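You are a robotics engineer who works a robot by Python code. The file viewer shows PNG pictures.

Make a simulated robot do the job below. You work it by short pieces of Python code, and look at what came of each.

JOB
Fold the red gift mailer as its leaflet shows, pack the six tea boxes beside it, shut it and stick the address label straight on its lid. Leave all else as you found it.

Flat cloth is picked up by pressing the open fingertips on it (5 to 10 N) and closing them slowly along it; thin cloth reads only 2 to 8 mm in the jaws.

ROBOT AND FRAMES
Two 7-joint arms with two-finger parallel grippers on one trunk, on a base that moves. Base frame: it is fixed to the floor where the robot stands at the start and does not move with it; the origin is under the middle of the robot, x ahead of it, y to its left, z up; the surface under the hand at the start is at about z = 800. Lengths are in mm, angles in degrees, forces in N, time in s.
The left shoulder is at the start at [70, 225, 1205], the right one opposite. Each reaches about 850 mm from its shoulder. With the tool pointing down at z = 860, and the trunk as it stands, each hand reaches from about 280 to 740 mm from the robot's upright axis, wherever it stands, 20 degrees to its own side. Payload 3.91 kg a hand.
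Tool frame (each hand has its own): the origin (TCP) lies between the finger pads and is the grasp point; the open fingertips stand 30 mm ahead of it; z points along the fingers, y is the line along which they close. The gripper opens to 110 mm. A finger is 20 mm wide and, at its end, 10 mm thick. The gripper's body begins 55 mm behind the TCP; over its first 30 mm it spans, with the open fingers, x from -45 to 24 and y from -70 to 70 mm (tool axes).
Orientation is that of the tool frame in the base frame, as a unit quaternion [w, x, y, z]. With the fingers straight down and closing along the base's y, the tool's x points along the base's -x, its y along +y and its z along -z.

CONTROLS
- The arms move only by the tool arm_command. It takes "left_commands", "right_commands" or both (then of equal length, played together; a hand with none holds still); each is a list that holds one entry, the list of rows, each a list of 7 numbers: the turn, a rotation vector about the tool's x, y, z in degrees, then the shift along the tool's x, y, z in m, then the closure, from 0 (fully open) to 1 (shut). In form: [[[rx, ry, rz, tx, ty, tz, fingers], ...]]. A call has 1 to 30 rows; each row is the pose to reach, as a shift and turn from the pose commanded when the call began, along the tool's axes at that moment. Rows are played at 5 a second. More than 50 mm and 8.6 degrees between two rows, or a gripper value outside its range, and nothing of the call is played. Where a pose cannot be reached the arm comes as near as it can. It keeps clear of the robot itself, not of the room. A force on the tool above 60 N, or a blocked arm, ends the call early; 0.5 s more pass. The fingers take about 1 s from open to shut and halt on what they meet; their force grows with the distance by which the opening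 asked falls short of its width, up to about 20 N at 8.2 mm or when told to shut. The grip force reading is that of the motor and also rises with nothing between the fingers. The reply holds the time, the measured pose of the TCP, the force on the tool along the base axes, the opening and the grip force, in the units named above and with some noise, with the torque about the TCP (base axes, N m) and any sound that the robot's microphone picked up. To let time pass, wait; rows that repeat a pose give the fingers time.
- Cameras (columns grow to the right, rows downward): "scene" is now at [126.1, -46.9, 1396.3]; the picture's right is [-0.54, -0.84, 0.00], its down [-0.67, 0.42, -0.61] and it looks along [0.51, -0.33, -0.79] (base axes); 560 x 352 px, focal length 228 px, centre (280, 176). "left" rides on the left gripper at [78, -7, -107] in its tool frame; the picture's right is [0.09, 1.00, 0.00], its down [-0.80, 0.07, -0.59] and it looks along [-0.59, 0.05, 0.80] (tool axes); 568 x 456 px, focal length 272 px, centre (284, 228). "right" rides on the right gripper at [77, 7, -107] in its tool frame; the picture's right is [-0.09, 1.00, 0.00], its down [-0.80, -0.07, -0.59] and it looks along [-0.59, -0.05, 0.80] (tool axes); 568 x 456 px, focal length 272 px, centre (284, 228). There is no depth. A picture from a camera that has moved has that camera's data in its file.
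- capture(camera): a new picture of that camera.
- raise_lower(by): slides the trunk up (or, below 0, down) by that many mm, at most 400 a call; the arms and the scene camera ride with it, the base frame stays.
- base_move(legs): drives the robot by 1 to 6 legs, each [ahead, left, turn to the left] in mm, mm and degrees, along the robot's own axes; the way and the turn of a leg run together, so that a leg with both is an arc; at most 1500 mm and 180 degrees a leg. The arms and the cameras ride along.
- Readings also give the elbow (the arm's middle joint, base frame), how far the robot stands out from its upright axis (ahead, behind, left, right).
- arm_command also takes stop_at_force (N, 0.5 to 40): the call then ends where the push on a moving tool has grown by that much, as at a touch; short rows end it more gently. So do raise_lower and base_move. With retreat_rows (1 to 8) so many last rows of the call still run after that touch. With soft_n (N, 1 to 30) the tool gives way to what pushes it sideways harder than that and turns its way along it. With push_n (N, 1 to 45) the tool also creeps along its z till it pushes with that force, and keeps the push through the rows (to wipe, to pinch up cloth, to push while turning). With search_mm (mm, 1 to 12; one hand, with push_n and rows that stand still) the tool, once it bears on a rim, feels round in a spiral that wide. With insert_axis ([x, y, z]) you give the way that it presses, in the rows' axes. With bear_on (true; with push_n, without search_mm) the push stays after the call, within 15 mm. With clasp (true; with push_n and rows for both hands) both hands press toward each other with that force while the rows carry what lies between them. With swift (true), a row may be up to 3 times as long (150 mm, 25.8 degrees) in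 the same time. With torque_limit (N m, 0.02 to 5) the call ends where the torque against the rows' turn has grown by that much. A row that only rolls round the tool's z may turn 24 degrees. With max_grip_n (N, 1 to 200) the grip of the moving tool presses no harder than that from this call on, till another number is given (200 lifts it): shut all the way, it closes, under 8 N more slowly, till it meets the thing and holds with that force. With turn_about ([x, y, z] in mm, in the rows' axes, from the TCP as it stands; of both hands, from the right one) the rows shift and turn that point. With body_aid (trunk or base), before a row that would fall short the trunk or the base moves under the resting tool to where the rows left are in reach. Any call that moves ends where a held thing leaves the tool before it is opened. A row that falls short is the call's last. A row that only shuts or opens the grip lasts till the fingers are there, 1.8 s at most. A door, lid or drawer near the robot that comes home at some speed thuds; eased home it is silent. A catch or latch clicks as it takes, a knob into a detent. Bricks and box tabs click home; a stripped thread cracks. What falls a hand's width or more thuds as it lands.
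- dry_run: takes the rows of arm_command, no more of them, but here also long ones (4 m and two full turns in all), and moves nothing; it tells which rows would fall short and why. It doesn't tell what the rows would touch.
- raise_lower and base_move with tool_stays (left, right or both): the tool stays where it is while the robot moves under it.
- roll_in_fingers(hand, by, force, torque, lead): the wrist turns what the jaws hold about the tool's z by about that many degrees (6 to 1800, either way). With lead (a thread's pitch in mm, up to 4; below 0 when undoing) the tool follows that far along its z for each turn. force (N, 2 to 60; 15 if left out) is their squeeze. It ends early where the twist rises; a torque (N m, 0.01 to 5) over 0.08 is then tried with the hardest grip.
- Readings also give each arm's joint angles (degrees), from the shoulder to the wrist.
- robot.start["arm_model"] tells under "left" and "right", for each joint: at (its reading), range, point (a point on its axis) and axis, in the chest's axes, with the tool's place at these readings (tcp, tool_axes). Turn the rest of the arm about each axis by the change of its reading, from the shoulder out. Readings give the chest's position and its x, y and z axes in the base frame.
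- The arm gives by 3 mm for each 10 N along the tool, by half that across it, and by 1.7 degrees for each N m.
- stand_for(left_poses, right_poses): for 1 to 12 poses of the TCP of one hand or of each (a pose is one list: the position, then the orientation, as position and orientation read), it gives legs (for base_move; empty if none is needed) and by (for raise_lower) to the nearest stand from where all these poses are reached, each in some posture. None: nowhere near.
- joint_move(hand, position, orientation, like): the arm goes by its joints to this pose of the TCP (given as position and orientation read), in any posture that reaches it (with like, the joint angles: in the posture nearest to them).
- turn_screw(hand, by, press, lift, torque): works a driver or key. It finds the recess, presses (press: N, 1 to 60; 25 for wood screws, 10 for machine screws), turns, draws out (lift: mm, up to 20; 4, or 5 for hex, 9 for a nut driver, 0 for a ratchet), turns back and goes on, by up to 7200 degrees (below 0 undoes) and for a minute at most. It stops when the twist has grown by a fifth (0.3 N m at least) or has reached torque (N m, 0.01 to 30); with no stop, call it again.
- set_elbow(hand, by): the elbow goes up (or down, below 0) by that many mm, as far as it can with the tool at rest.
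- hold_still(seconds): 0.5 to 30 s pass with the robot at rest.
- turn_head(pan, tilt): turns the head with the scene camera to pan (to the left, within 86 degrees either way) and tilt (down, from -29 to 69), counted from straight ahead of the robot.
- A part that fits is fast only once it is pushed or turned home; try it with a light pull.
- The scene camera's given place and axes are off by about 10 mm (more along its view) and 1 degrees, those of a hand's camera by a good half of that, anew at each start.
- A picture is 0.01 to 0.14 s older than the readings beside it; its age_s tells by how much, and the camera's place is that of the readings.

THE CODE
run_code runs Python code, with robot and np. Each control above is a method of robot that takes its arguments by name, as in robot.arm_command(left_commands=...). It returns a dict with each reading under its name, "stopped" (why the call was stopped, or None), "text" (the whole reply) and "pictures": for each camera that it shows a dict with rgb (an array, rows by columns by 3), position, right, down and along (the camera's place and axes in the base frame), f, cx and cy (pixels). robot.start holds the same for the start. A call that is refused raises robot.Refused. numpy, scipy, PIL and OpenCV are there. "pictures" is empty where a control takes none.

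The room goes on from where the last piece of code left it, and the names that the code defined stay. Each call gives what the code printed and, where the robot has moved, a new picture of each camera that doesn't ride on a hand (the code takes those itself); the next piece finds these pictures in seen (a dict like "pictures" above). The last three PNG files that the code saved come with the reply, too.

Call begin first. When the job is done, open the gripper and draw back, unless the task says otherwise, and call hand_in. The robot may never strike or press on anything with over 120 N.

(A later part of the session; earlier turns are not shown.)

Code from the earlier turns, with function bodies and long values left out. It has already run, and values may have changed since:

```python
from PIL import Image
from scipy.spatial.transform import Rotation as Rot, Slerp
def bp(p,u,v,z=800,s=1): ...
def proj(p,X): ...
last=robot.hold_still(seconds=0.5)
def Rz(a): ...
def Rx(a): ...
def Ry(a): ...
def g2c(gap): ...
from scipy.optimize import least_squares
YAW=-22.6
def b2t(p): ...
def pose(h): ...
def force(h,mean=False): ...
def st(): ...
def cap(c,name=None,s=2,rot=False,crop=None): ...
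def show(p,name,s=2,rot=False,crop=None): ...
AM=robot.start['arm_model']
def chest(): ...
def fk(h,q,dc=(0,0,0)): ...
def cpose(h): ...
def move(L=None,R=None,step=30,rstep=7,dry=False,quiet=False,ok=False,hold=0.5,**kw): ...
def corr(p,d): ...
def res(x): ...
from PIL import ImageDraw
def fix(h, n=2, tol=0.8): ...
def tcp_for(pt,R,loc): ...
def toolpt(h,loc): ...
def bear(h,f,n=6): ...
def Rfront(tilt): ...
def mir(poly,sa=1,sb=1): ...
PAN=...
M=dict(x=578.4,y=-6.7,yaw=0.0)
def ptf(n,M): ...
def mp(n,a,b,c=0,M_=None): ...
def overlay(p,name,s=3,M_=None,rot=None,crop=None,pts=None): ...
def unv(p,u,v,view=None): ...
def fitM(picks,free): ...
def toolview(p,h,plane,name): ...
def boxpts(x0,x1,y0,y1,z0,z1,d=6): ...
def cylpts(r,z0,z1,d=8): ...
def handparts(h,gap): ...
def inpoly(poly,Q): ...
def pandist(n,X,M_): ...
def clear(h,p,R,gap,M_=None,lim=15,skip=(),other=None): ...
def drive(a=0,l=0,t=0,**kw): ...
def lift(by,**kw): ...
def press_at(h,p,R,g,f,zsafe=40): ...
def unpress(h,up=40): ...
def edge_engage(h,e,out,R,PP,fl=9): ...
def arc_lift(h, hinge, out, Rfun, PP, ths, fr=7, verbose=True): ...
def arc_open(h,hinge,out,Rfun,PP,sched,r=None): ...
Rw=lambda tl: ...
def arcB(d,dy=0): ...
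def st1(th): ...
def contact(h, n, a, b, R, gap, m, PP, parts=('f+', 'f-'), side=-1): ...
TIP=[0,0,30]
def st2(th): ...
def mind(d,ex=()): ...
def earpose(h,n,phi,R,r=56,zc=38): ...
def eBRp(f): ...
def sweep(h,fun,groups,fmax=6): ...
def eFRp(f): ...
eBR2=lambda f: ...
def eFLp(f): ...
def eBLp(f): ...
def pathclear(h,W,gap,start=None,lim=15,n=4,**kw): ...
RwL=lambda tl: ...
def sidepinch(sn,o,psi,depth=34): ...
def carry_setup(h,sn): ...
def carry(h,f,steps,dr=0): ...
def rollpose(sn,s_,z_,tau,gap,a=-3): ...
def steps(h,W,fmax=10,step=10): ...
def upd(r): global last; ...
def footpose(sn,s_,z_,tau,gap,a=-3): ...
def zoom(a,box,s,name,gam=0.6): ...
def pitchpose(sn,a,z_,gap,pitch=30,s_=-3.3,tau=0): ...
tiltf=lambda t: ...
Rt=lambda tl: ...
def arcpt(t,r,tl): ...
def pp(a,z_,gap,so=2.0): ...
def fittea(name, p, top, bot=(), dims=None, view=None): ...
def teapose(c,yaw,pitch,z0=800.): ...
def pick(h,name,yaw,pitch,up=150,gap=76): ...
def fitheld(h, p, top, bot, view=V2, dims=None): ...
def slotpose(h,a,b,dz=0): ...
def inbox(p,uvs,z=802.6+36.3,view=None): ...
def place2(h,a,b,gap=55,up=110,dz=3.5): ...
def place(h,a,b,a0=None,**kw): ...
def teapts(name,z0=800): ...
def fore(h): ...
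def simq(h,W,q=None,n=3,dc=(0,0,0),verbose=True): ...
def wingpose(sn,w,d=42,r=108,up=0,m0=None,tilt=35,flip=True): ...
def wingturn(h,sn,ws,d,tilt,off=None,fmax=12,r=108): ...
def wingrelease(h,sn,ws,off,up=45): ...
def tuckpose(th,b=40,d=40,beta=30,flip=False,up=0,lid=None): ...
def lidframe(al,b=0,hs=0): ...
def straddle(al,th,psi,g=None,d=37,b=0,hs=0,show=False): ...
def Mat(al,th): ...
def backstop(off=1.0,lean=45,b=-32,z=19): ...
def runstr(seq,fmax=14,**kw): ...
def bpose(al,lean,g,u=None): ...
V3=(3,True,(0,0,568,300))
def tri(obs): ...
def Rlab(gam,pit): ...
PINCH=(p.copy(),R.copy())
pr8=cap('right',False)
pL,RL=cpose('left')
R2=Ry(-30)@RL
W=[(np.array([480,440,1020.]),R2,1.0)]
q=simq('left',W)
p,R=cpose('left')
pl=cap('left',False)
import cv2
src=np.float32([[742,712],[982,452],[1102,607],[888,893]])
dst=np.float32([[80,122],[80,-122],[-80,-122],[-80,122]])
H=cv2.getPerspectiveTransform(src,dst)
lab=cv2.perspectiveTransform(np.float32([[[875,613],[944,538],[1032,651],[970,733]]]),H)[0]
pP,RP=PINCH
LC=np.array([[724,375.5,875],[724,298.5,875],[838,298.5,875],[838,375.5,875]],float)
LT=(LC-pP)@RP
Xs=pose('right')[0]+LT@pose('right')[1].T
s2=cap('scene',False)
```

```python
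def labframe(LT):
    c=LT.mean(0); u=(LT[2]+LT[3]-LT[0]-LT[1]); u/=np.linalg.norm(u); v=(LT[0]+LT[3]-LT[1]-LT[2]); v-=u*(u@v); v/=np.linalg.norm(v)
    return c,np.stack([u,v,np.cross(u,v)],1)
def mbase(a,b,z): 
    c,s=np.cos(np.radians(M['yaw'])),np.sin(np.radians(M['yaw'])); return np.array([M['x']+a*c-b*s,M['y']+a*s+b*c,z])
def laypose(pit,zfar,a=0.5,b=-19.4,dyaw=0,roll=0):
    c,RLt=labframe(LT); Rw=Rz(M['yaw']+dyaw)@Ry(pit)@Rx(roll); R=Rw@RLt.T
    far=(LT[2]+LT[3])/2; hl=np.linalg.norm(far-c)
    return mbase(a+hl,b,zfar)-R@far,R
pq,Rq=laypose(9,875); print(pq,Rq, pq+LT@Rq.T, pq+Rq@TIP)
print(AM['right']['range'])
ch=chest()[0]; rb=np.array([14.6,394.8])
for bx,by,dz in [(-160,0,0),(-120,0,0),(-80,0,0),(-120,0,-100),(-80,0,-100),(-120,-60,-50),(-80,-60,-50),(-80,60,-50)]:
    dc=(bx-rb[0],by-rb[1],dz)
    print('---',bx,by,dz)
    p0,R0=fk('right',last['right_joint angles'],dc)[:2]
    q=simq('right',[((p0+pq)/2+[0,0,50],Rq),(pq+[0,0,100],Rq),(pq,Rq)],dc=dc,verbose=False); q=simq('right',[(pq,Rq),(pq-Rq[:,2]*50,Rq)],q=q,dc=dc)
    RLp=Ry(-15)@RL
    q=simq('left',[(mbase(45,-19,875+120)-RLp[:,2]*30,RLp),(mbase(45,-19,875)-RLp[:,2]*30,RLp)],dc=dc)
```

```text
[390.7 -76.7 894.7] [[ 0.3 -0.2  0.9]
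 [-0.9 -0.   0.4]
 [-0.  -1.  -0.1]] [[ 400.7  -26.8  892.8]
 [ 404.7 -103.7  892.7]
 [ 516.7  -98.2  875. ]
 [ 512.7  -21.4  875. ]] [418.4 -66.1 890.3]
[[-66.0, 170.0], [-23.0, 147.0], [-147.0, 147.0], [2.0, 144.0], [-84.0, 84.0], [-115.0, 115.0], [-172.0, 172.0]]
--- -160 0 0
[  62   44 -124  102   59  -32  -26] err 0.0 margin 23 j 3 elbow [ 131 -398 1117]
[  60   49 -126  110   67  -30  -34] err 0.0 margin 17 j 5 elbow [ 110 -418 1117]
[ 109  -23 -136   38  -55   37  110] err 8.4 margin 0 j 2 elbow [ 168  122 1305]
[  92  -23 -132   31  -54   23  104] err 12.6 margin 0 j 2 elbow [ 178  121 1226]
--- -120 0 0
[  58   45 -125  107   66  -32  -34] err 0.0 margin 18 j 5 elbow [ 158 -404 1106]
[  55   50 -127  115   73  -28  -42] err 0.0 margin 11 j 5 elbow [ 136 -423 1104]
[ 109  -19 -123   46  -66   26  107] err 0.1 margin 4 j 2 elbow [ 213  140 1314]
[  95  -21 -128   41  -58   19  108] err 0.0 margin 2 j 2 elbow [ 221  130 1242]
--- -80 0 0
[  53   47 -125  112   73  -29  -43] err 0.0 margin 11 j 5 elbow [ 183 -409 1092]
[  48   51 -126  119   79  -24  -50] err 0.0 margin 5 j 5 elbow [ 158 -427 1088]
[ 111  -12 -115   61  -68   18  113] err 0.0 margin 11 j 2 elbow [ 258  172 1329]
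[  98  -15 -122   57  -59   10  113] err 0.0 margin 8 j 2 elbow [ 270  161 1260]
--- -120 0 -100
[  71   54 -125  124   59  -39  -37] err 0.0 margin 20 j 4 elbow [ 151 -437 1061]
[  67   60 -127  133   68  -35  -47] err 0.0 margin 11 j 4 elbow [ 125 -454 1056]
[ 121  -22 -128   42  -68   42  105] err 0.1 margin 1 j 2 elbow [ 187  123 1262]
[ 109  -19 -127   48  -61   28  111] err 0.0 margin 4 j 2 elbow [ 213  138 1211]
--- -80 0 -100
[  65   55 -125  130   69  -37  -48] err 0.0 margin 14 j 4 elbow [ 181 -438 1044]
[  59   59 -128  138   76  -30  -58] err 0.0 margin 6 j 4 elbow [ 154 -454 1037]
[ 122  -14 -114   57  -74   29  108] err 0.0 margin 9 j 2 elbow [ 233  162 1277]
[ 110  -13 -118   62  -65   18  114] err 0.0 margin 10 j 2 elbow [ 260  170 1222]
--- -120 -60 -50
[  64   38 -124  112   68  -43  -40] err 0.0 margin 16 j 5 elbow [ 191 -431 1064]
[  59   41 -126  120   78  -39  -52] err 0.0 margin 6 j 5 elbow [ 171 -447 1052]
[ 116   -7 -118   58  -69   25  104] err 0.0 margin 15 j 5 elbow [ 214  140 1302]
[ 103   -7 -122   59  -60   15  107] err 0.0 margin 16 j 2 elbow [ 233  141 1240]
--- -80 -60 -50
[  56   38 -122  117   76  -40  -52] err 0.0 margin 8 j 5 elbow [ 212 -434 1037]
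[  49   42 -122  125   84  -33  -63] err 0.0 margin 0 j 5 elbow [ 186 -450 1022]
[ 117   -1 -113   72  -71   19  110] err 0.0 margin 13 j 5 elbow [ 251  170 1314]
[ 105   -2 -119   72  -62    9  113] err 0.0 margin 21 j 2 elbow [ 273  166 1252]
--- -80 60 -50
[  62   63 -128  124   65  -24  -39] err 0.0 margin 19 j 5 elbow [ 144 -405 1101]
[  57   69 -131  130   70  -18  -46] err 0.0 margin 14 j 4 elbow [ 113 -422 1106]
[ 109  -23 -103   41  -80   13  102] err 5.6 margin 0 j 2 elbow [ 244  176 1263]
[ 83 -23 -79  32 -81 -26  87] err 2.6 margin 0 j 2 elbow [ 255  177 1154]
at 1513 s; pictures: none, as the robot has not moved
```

```python
W=[(np.array([420,520,1020.]),RL,g2c(90))]
simq('left',W); move(L=W,quiet=True)
hd=np.radians(3.2)
def leg_to(x,y):
    b=last['robot x, y, heading']; cur=b2t([b[0],b[1],0]); h=np.radians(b[2]-YAW); d=np.array([x,y])-cur[:2]
    return float(d[0]*np.cos(h)+d[1]*np.sin(h)), float(-d[0]*np.sin(h)+d[1]*np.cos(h))
drive(*leg_to(-110,360))
print(last['right_finger_gap'])
drive(*leg_to(-125,-40))
print(pose('right')[0],pose('left')[0],last['right_finger_gap'])
s3=cap('scene','s.png',3)
```

```text
[ 119   30 -112  116  -72   19  121] err 0.0 margin 12 j 5 elbow [ 308  779 1355]
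 None
robot [-106.5  367.7    0. ] 3.0
0.1
 None
robot [-122.6  -40.7    0. ] 3.700000000000003
[ 523.1 -231.7 1005.5] [ 278.4   77.2 1018.3] 0.1
at 1521 s; pictures: scene, s.png
```

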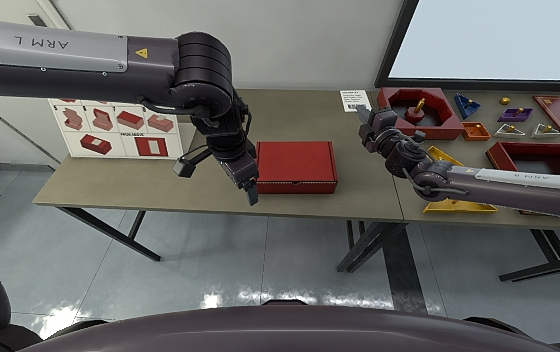

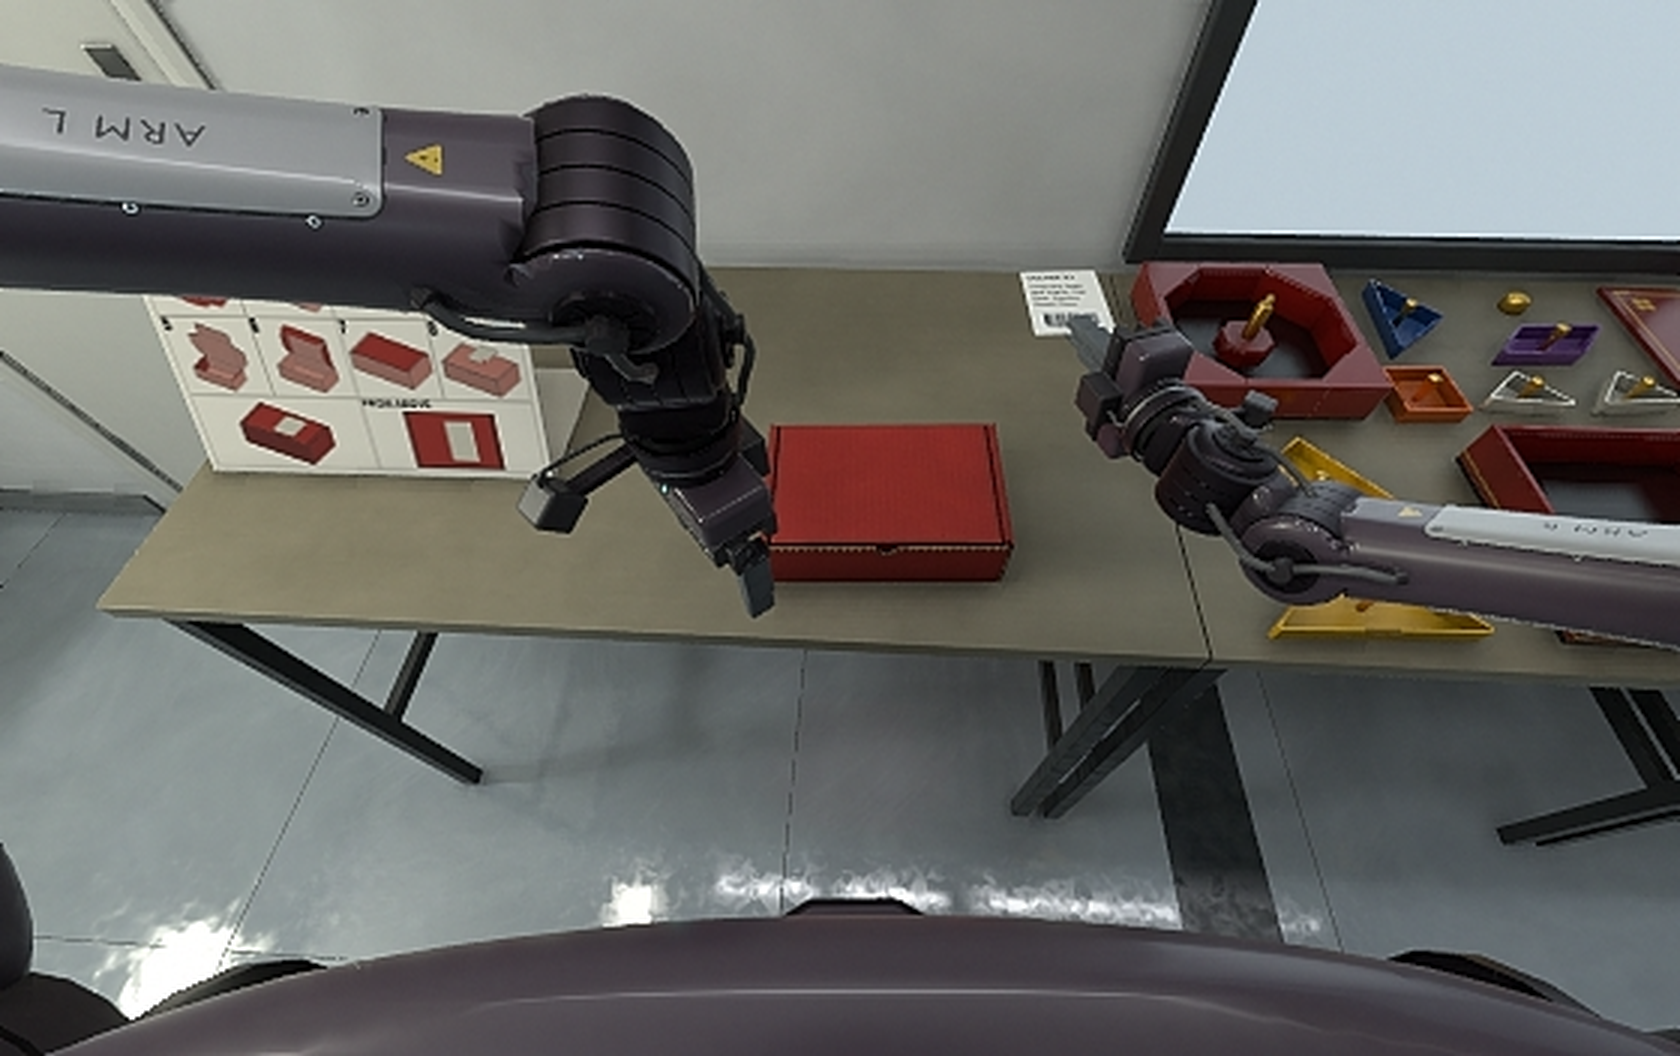

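```python
pL,RL_=cpose('left')
W=[(np.array([380,30,1020.]),RL,0.0),(np.array([465,-15,990.]),RL,0.0)]
q=simq('left',W); print(pathclear('left',W,110,other=('right',*pose('right'),0)))
simq('left',[(mbase(45,-19,875+30),RL)],q=q)
RLp=Ry(-15)@RL
simq('left',[(mbase(45,-19,875)-RLp[:,2]*30,RLp)],q=q)
simq('right',[(pq+[0,0,100],Rq),(pq,Rq),(pq-Rq[:,2]*50,Rq)])
move(L=W,quiet=True)
pa=cap('left',False); overlay(pa,'l.png')
```

```text
[ 116   12 -117   87  -70   26  110] err 0.0 margin 14 j 5 elbow [ 200  251 1356]
[ 108   -8 -128   53  -67   38  100] err 0.0 margin 15 j 2 elbow [ 220  146 1315]
{}
[  94  -23 -147   30  -51   49  107] err 8.8 margin 0 j 2 elbow [ 213   78 1235]
[  98  -13 -129   51  -55   17  108] err 0.0 margin 10 j 2 elbow [ 226  125 1260]
[  70   44 -123  120   64  -46  -39] err 0.0 margin 20 j 5 elbow [ 184 -444 1147]
[  59   36 -125  103   69  -38  -35] err 0.0 margin 15 j 5 elbow [ 180 -412 1094]
[  55   40 -127  111   77  -35  -45] err 0.0 margin 7 j 5 elbow [ 161 -430 1087]
  off target left [-1.   0.2  2.7] 0.4 F [ 0.1  0.4 -0.3]
at 1523 s; pictures: scene, l.png
```

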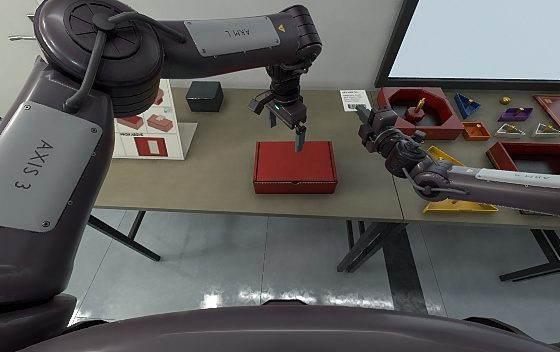

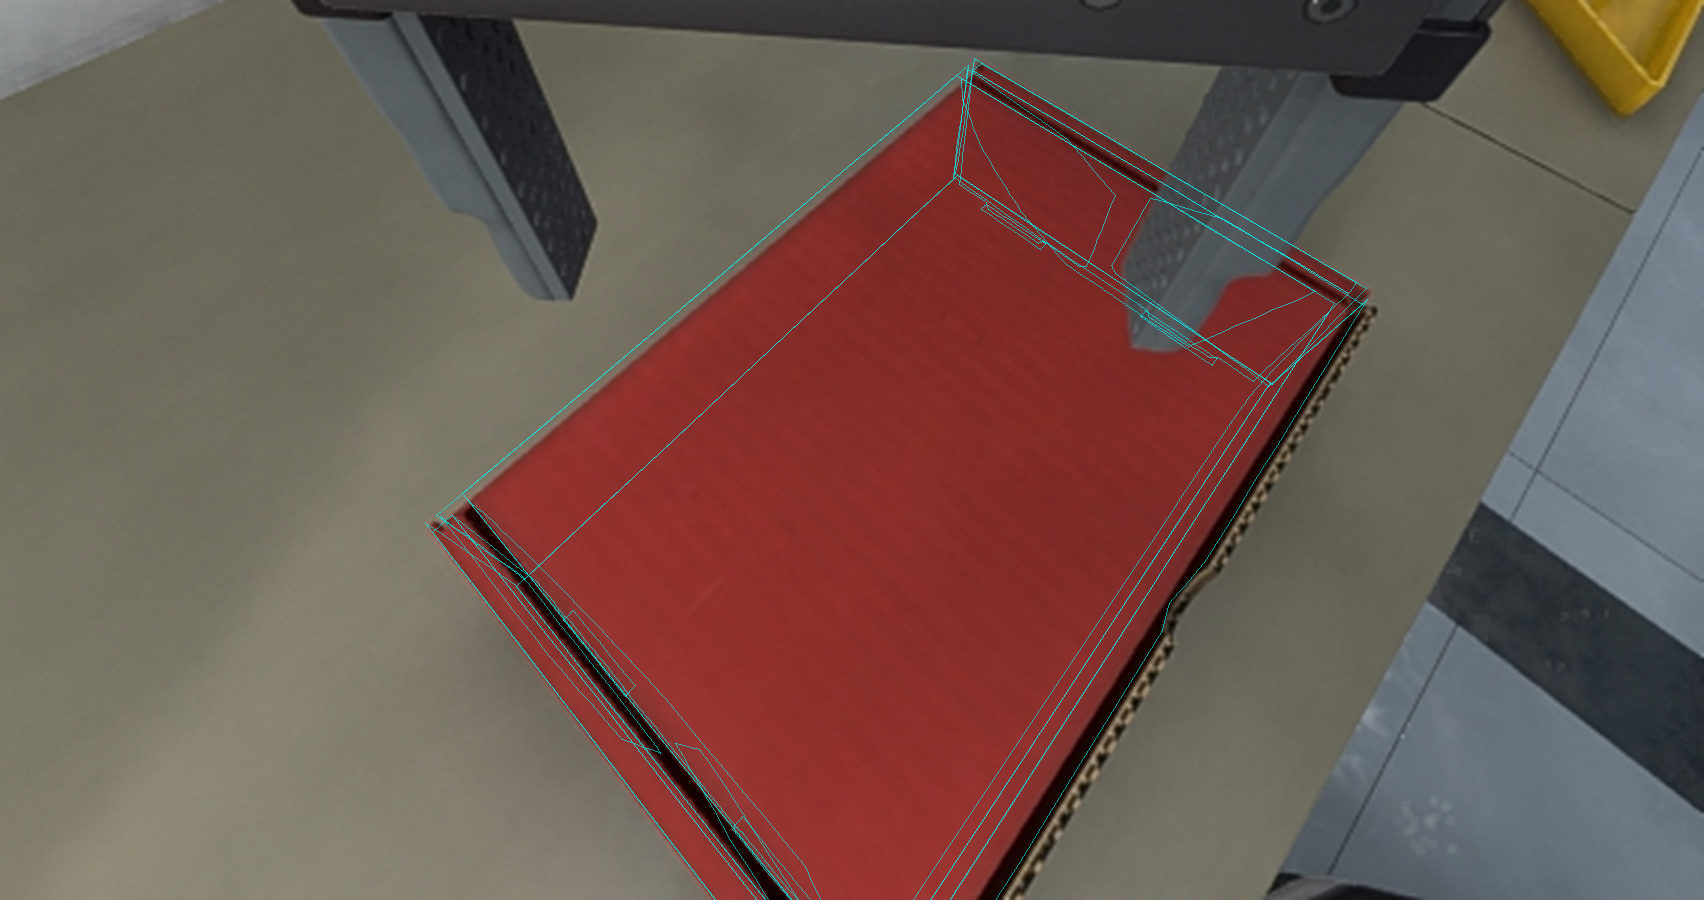

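```python
def ortho(p,name,z=875,s=5,A=105,B=150,grid=True,pts=None):
    a=np.arange(A,-A,-1/s); b=np.arange(B,-B,-1/s); aa,bb=np.meshgrid(a,b,indexing='ij')
    c,sn=np.cos(np.radians(M['yaw'])),np.sin(np.radians(M['yaw']))
    X=np.stack([M['x']+aa*c-bb*sn,M['y']+aa*sn+bb*c,np.full_like(aa,z)],-1).reshape(-1,3)
    uv=proj(p,X).reshape(aa.shape+(2,)).astype(np.float32)
    im=cv2.remap(np.asarray(p['rgb']).astype(np.uint8),uv[...,0],uv[...,1],cv2.INTER_CUBIC); raw=im.copy()
    I=Image.fromarray(im); d=ImageDraw.Draw(I,'RGBA')
    f=lambda a_,b_:((B-b_)*s,(A-a_)*s)
    if grid:
        for a_ in range(-100,101,20): d.line([f(a_,B),f(a_,B-4)],fill=(255,255,0)); d.text(f(a_+1,B-5),str(a_))
        for b_ in range(-140,141,20): d.line([f(A,b_),f(A-4,b_)],fill=(255,255,0)); d.text(f(A-5,b_+1),str(b_))
        ca,cb=0.5,-19.4
        d.line([f(ca+i*57,cb+j*38) for i,j in[(1,1),(1,-1),(-1,-1),(-1,1),(1,1)]],fill=(0,255,255,170))
    if name: I.save(name)
    return raw
W=[(np.array([445,10,1010.]),RL,0.0)]
move(L=W,quiet=True)
pb=cap('left',False); overlay(pb,'l.png'); o=ortho(pb,'o.png')
```

```text
off target left [ 0.2 -0.1  2.2] 0.3 F [-0.3 -0.  -0.2]
at 1525 s; pictures: scene, l.png, o.png
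```

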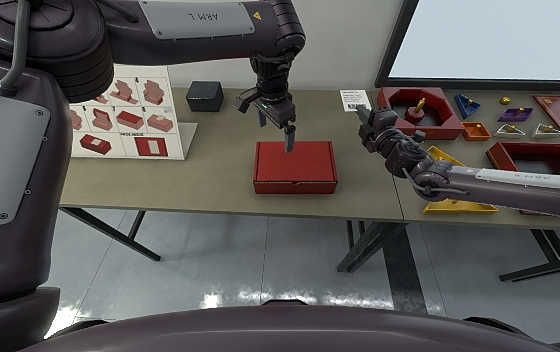

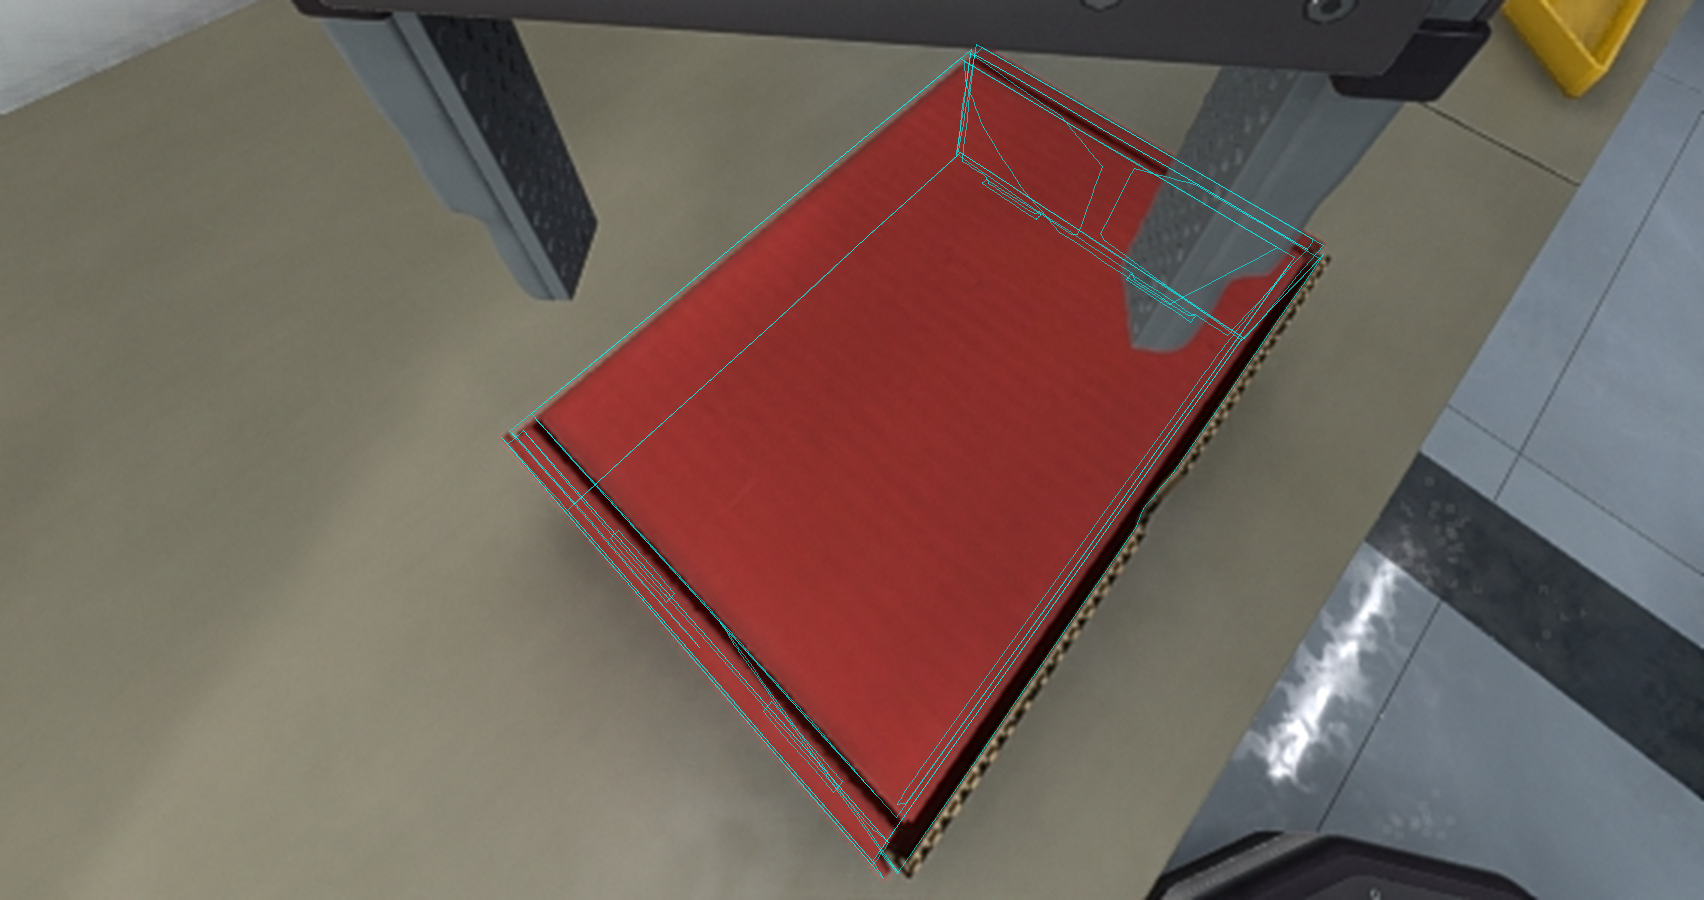

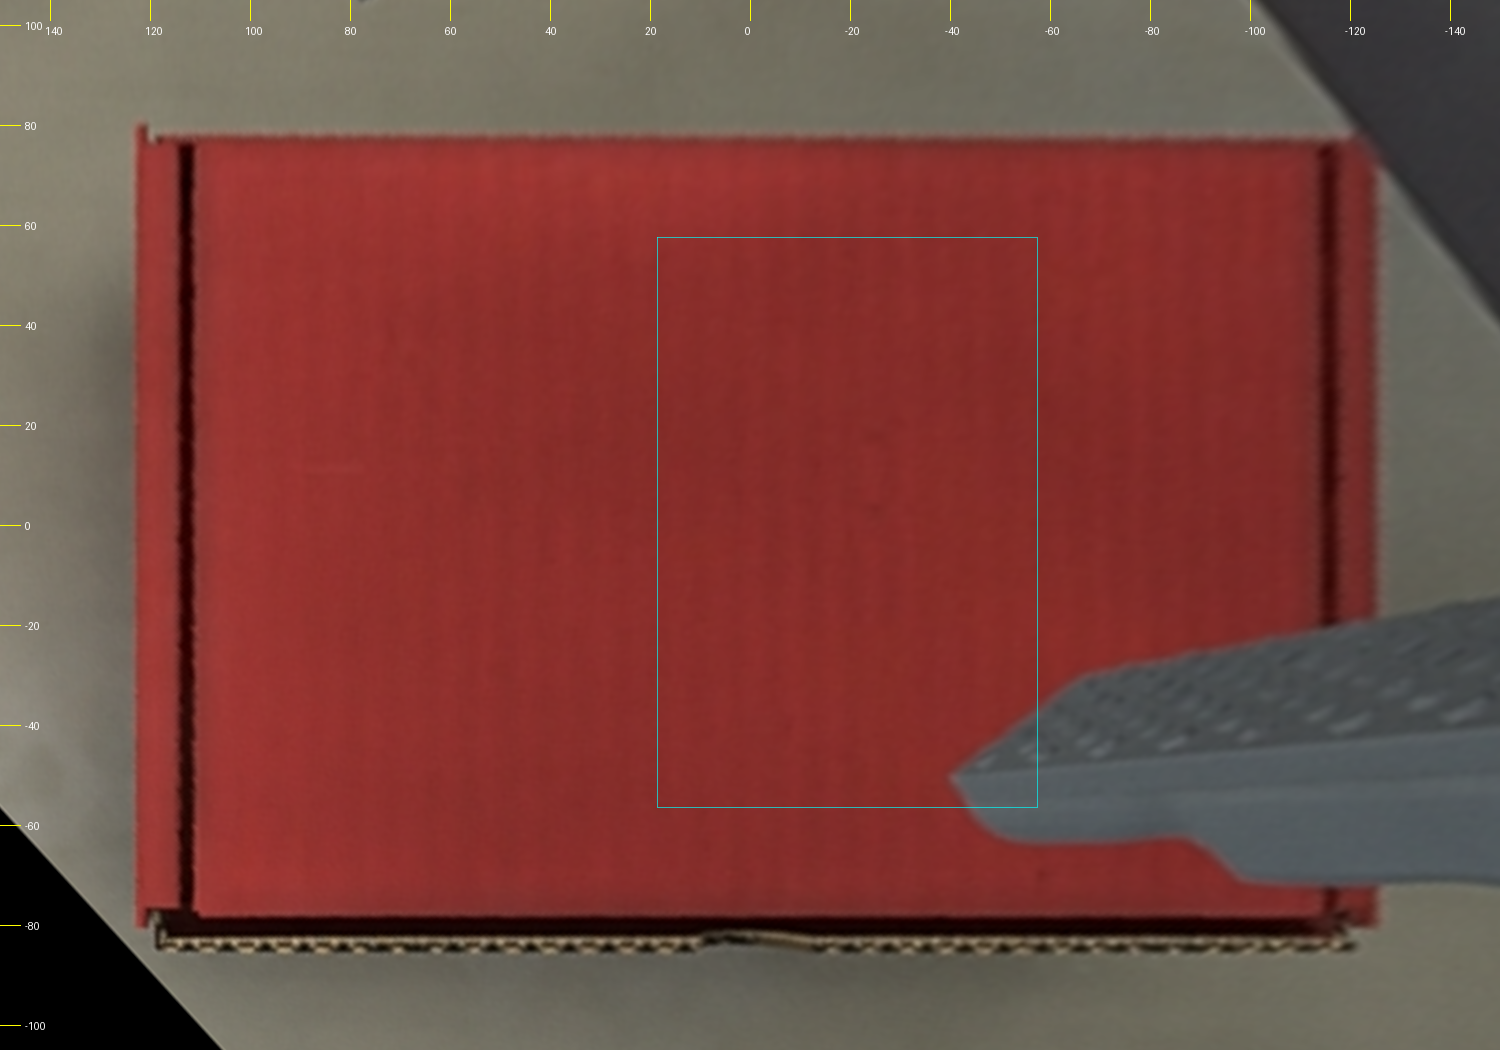

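```python
c_,s_=np.cos(np.radians(M['yaw'])),np.sin(np.radians(M['yaw']))
M['x']+=1.4*s_; M['y']-=1.4*c_
pq,Rq=laypose(9,875)
move(L=[(np.array([470,-15,1015.]),RL,0.0)],quiet=True)
W=[(pq+[20,-60,100],Rq,1.0),(pq+[0,0,45],Rq,1.0),(pq+[0,0,30],Rq,1.0)]
print(pathclear('right',W,0,other=('left',*pose('left'),110))); q=simq('right',W)
```

```text
off target left [1.9 0.6 0.9] 0.3 F [-0.4 -0.1 -0.1]
{'f-:other': 27.5}
[  74   56 -125  121   54  -38  -30] err 0.0 margin 22 j 3 elbow [ 147 -491 1175]
[  63   40 -123  111   67  -41  -39] err 0.0 margin 17 j 5 elbow [ 181 -430 1115]
[  61   39 -123  109   67  -39  -38] err 0.0 margin 17 j 5 elbow [ 179 -426 1106]
at 1526 s; pictures: scene
```

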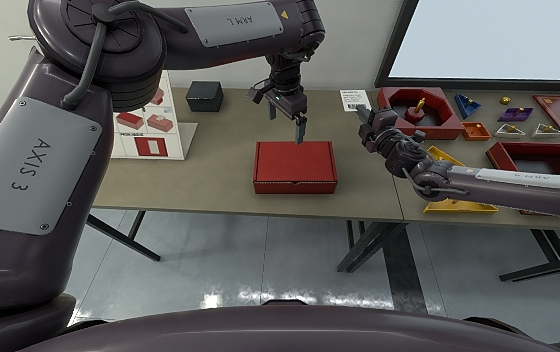

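```python
W=[(pq+[20,-130,70],Rq,1.0),(pq+[0,-60,45],Rq,1.0),(pq+[0,0,30],Rq,1.0)]
pc_=pathclear('right',W,0,other=('left',*pose('left'),110)); print(pc_); q=simq('right',W)
assert not pc_
move(R=W,step=10,quiet=True); fix('right')
print(pose('right')[0],force('right',True),last['right_finger_gap'],last['right_joint angles'])
pc=cap('left',False); pc['rt']=pose('right'); 
def labw(rt=None): 
    p,R=rt or pose('right'); return p+LT@R.T
overlay(pc,'l.png',pts=labw())
prc=cap('right',False); overlay(prc,'r.png',pts=labw())
```

```text
{}
[  74   66 -129  118   52  -25  -25] err 0.0 margin 18 j 3 elbow [ 106 -521 1183]
[  64   52 -126  115   63  -33  -35] err 0.0 margin 21 j 5 elbow [ 150 -476 1138]
[  59   40 -121  109   67  -39  -39] err 0.0 margin 17 j 5 elbow [ 175 -428 1103]
[390.6 -78.6 925. ] [-0.1  0.1 -0.4] 0.1 [56.3, 40.9, -117.9, 109.7, 66.2, -37.4, -41.2]
at 1533 s; pictures: scene, l.png, r.png
```

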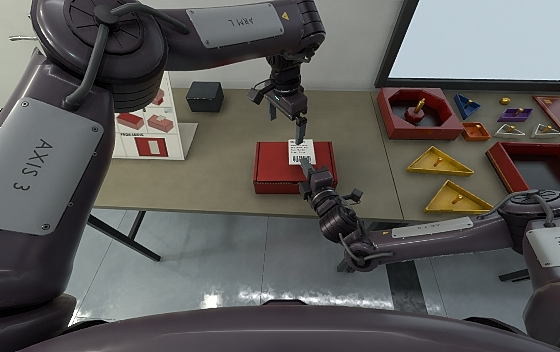

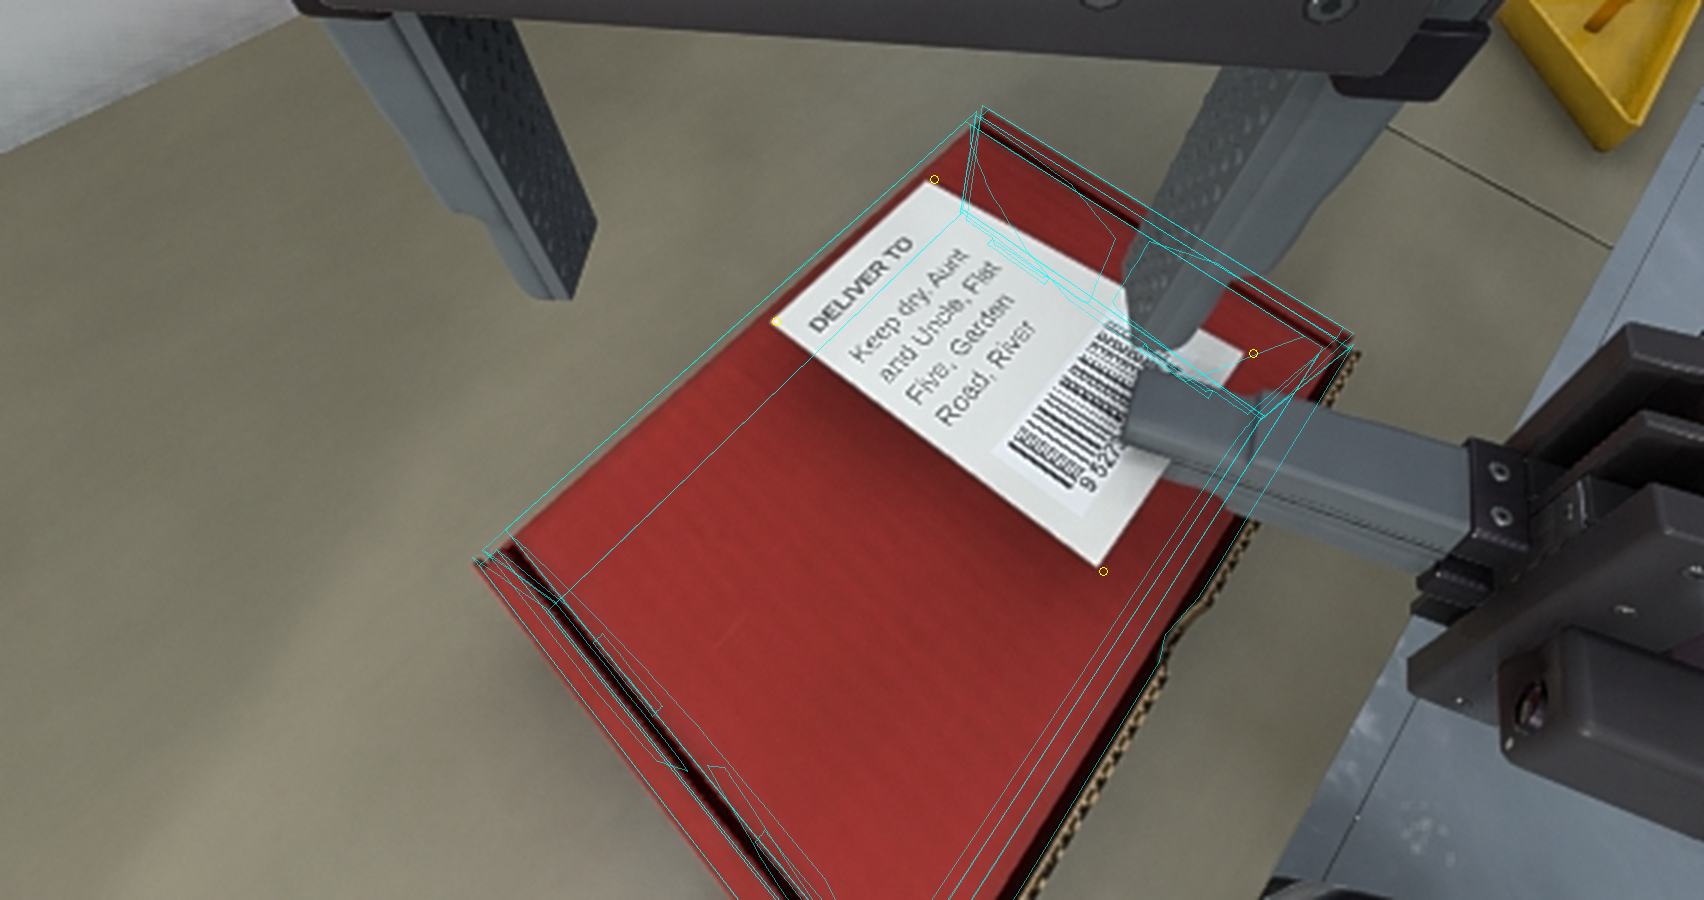

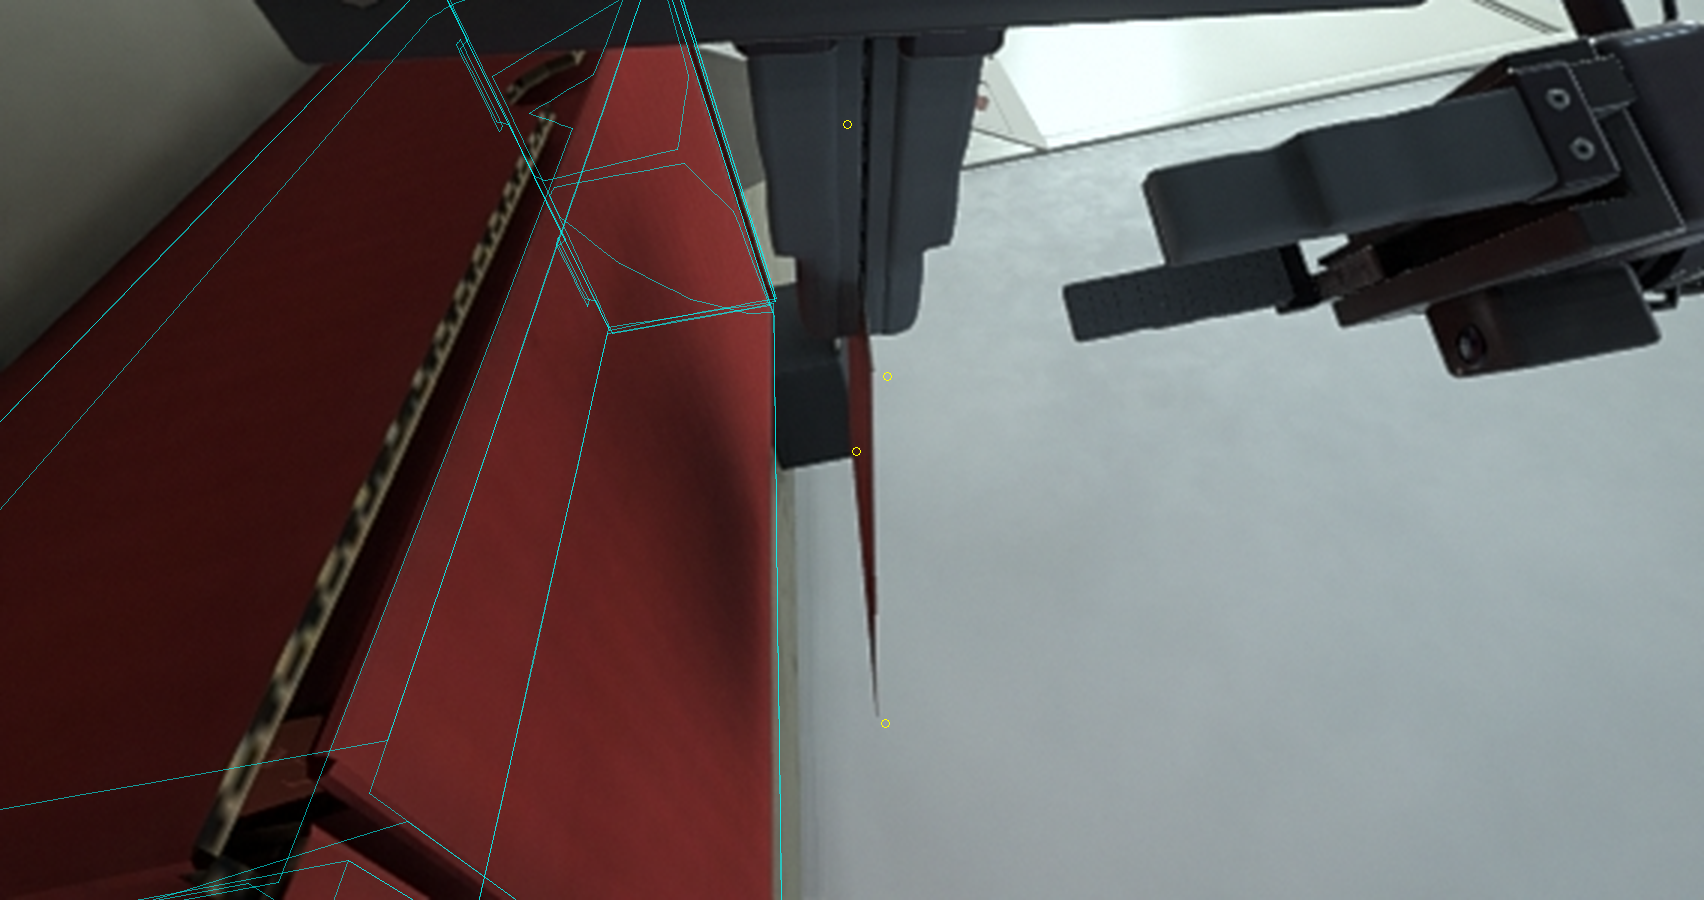

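```python
def refine_quad(p,corners,view=V3,half=3.0):
    # sub-pixel edges of the white label from rough corners (view coords) -> corners in raw px
    g=np.asarray(p['rgb']).astype(np.float32)[...,1]; C=[unv(p,u,v,view) for u,v in corners]; lines=[]
    from scipy.ndimage import map_coordinates
    cen=np.mean(C,0)
    for i in range(4):
        a,b=C[i],C[(i+1)%4]; t=(b-a)/np.linalg.norm(b-a); n=np.array([-t[1],t[0]]); 
        if n@(a-cen)<0: n=-n
        pts=[]
        for f in np.linspace(0.06,0.94,40):
            o=a+(b-a)*f; ss=np.linspace(-half,half,25); Q=o+ss[:,None]*n
            val=map_coordinates(g,[Q[:,1],Q[:,0]],order=1); rr=map_coordinates(np.asarray(p['rgb']).astype(np.float32)[...,0],[Q[-1:,1],Q[-1:,0]],order=1)[0]
            if val[0]<150 or val[-1]>80 or rr<1.5*val[-1]: continue
            m=(val[0]+val[-1])/2; k=np.argmax(val<m); pts.append(Q[k-1]+(Q[k]-Q[k-1])*(val[k-1]-m)/(val[k-1]-val[k]))
        pts=np.array(pts); c=pts.mean(0); d=np.linalg.svd(pts-c)[2][0]; lines.append((c,d))
    out=[]
    for i in range(4):
        (c1,d1),(c2,d2)=lines[i-1],lines[i]; t=np.linalg.solve(np.stack([d1,-d2],1),c2-c1); out.append(c1+d1*t[0])
    return np.array(out)
Cq=refine_quad(pc,[(1099,568),(1243,355),(927,182),(773,321)]); print(Cq)
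c0,R0=labframe(LT)
def rect(x):
    R=R0@Rot.from_rotvec(np.radians(x[3:6])).as_matrix(); return c0+x[:3]+np.array([[-1,1,0],[-1,-1,0],[1,-1,0],[1,1,0]])*[x[6]/2,x[7]/2,0]@R.T
def res(x):
    L=rect(x); Xw=pc['rt'][0]+L@pc['rt'][1].T; Xr=prc['tool'][0]+L@prc['tool'][1].T
    r=[(proj(pc,Xw)-Cq).ravel()]
    for i,(u,v) in {1:(873,372),2:(877,715),3:(855,455)}.items(): r.append((proj(prc,Xr[i])[0]-unv(prc,u,v,V3))*[1,0.5 if i!=3 else 0.1])
    return np.concatenate(r)
s=least_squares(res,[0,0,0,0,0,0,114,77]); print(s.x,s.fun); LT_old=LT.copy(); LT=rect(s.x); print(LT)
def tom(X): 
    c,sn=np.cos(np.radians(M['yaw'])),np.sin(np.radians(M['yaw'])); d=np.atleast_2d(X)-[M['x'],M['y'],0]; return np.stack([d[:,0]*c+d[:,1]*sn,-d[:,0]*sn+d[:,1]*c,d[:,2]],1)
print(tom(labw()))
o=ortho(pc,'o.png')
```

```text
[[201.8 110.2]
 [152.4 181.7]
 [258.7 239.5]
 [311.  192.2]]
[ -0.6   0.9   1.9   0.9  -0.2   0.4 113.9  76.3] [-0.1 -0.3  0.3 -1.   0.1 -0.6 -0.1  0.2 -0.4 -1.  -0.2 -0.5 -0.   0.1]
[[-43.1   0.4  28.4]
 [ 29.6   1.7   5.5]
 [ 63.9   1.3 114.2]
 [ -8.8   0.1 137.1]]
[[-53.8  18.9 922.6]
 [-53.8 -57.4 921. ]
 [ 58.8 -56.9 903.5]
 [ 58.8  19.3 905.2]]
at 1533 s; pictures: o.png
```

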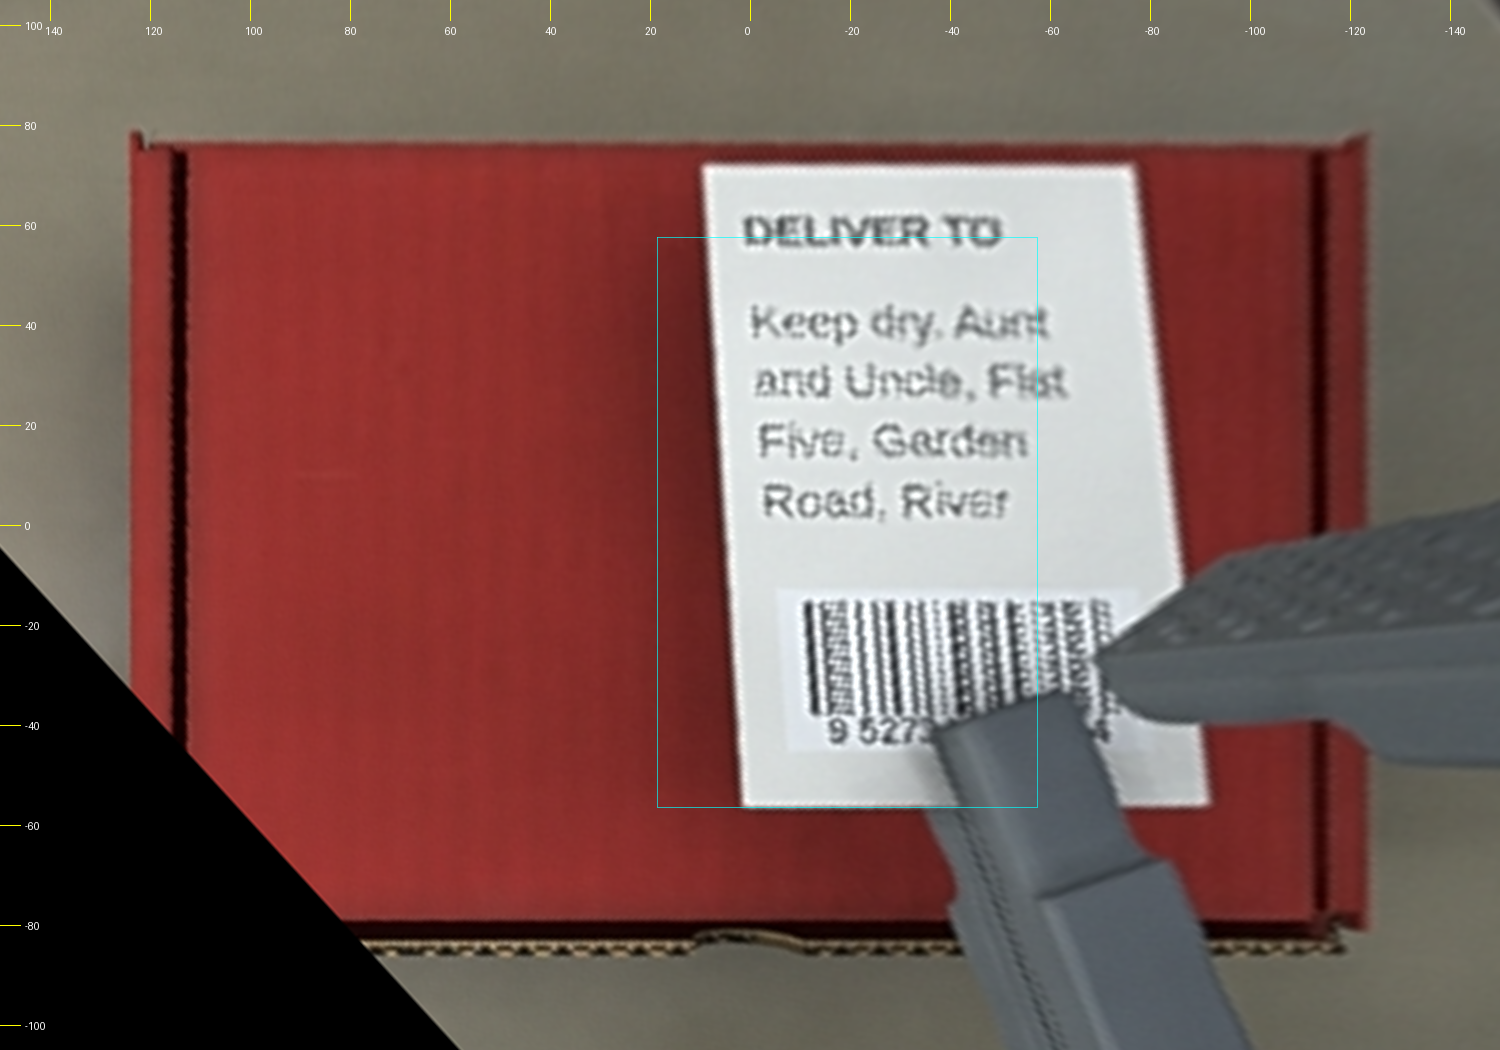

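```python
pq,Rq=laypose(10,875,a=-0.6,b=-19.2)
print(clear('right',pq,Rq,6,lim=12))
move(R=[(pq+[0,0,5],Rq,1.0)],step=4,quiet=True); fix('right',3)
pd=cap('left',False); pd['rt']=pose('right')
print(tom(labw()),force('right',True))
def measure(p):
    Xw=labw(p['rt']); uv=proj(p,Xw)
    s_,rot,crop=V3
    V=[((crop[2]-crop[0])*3-1-((u+.5)*3-.5),(crop[3]-crop[1])*3-1-((v+.5)*3-.5)) for u,v in uv]
    C=refine_quad(p,V); return tom(np.array([bp(p,*C[i],z=Xw[i,2]) for i in range(4)]))
print(measure(pd))
o=ortho(pd,'o.png')
prd=cap('right',False); show(prd,'r.png',3,True,(0,0,568,300))
```

```text
{'f+:F': 8.9, 'f+:lid': 2.6, 'f+:tuck': 8.0}
[[-55.9  19.4 900.1]
 [-55.7 -56.9 900.1]
 [ 56.6 -56.6 880.5]
 [ 56.3  19.7 880.5]] [-0.1  0.2  0.1]
[[-56.1  19.8 900.1]
 [-56.  -57.1 900.1]
 [ 56.2 -56.7 880.5]
 [ 55.7  20.2 880.5]]
at 1535 s; pictures: scene, o.png, r.png
```

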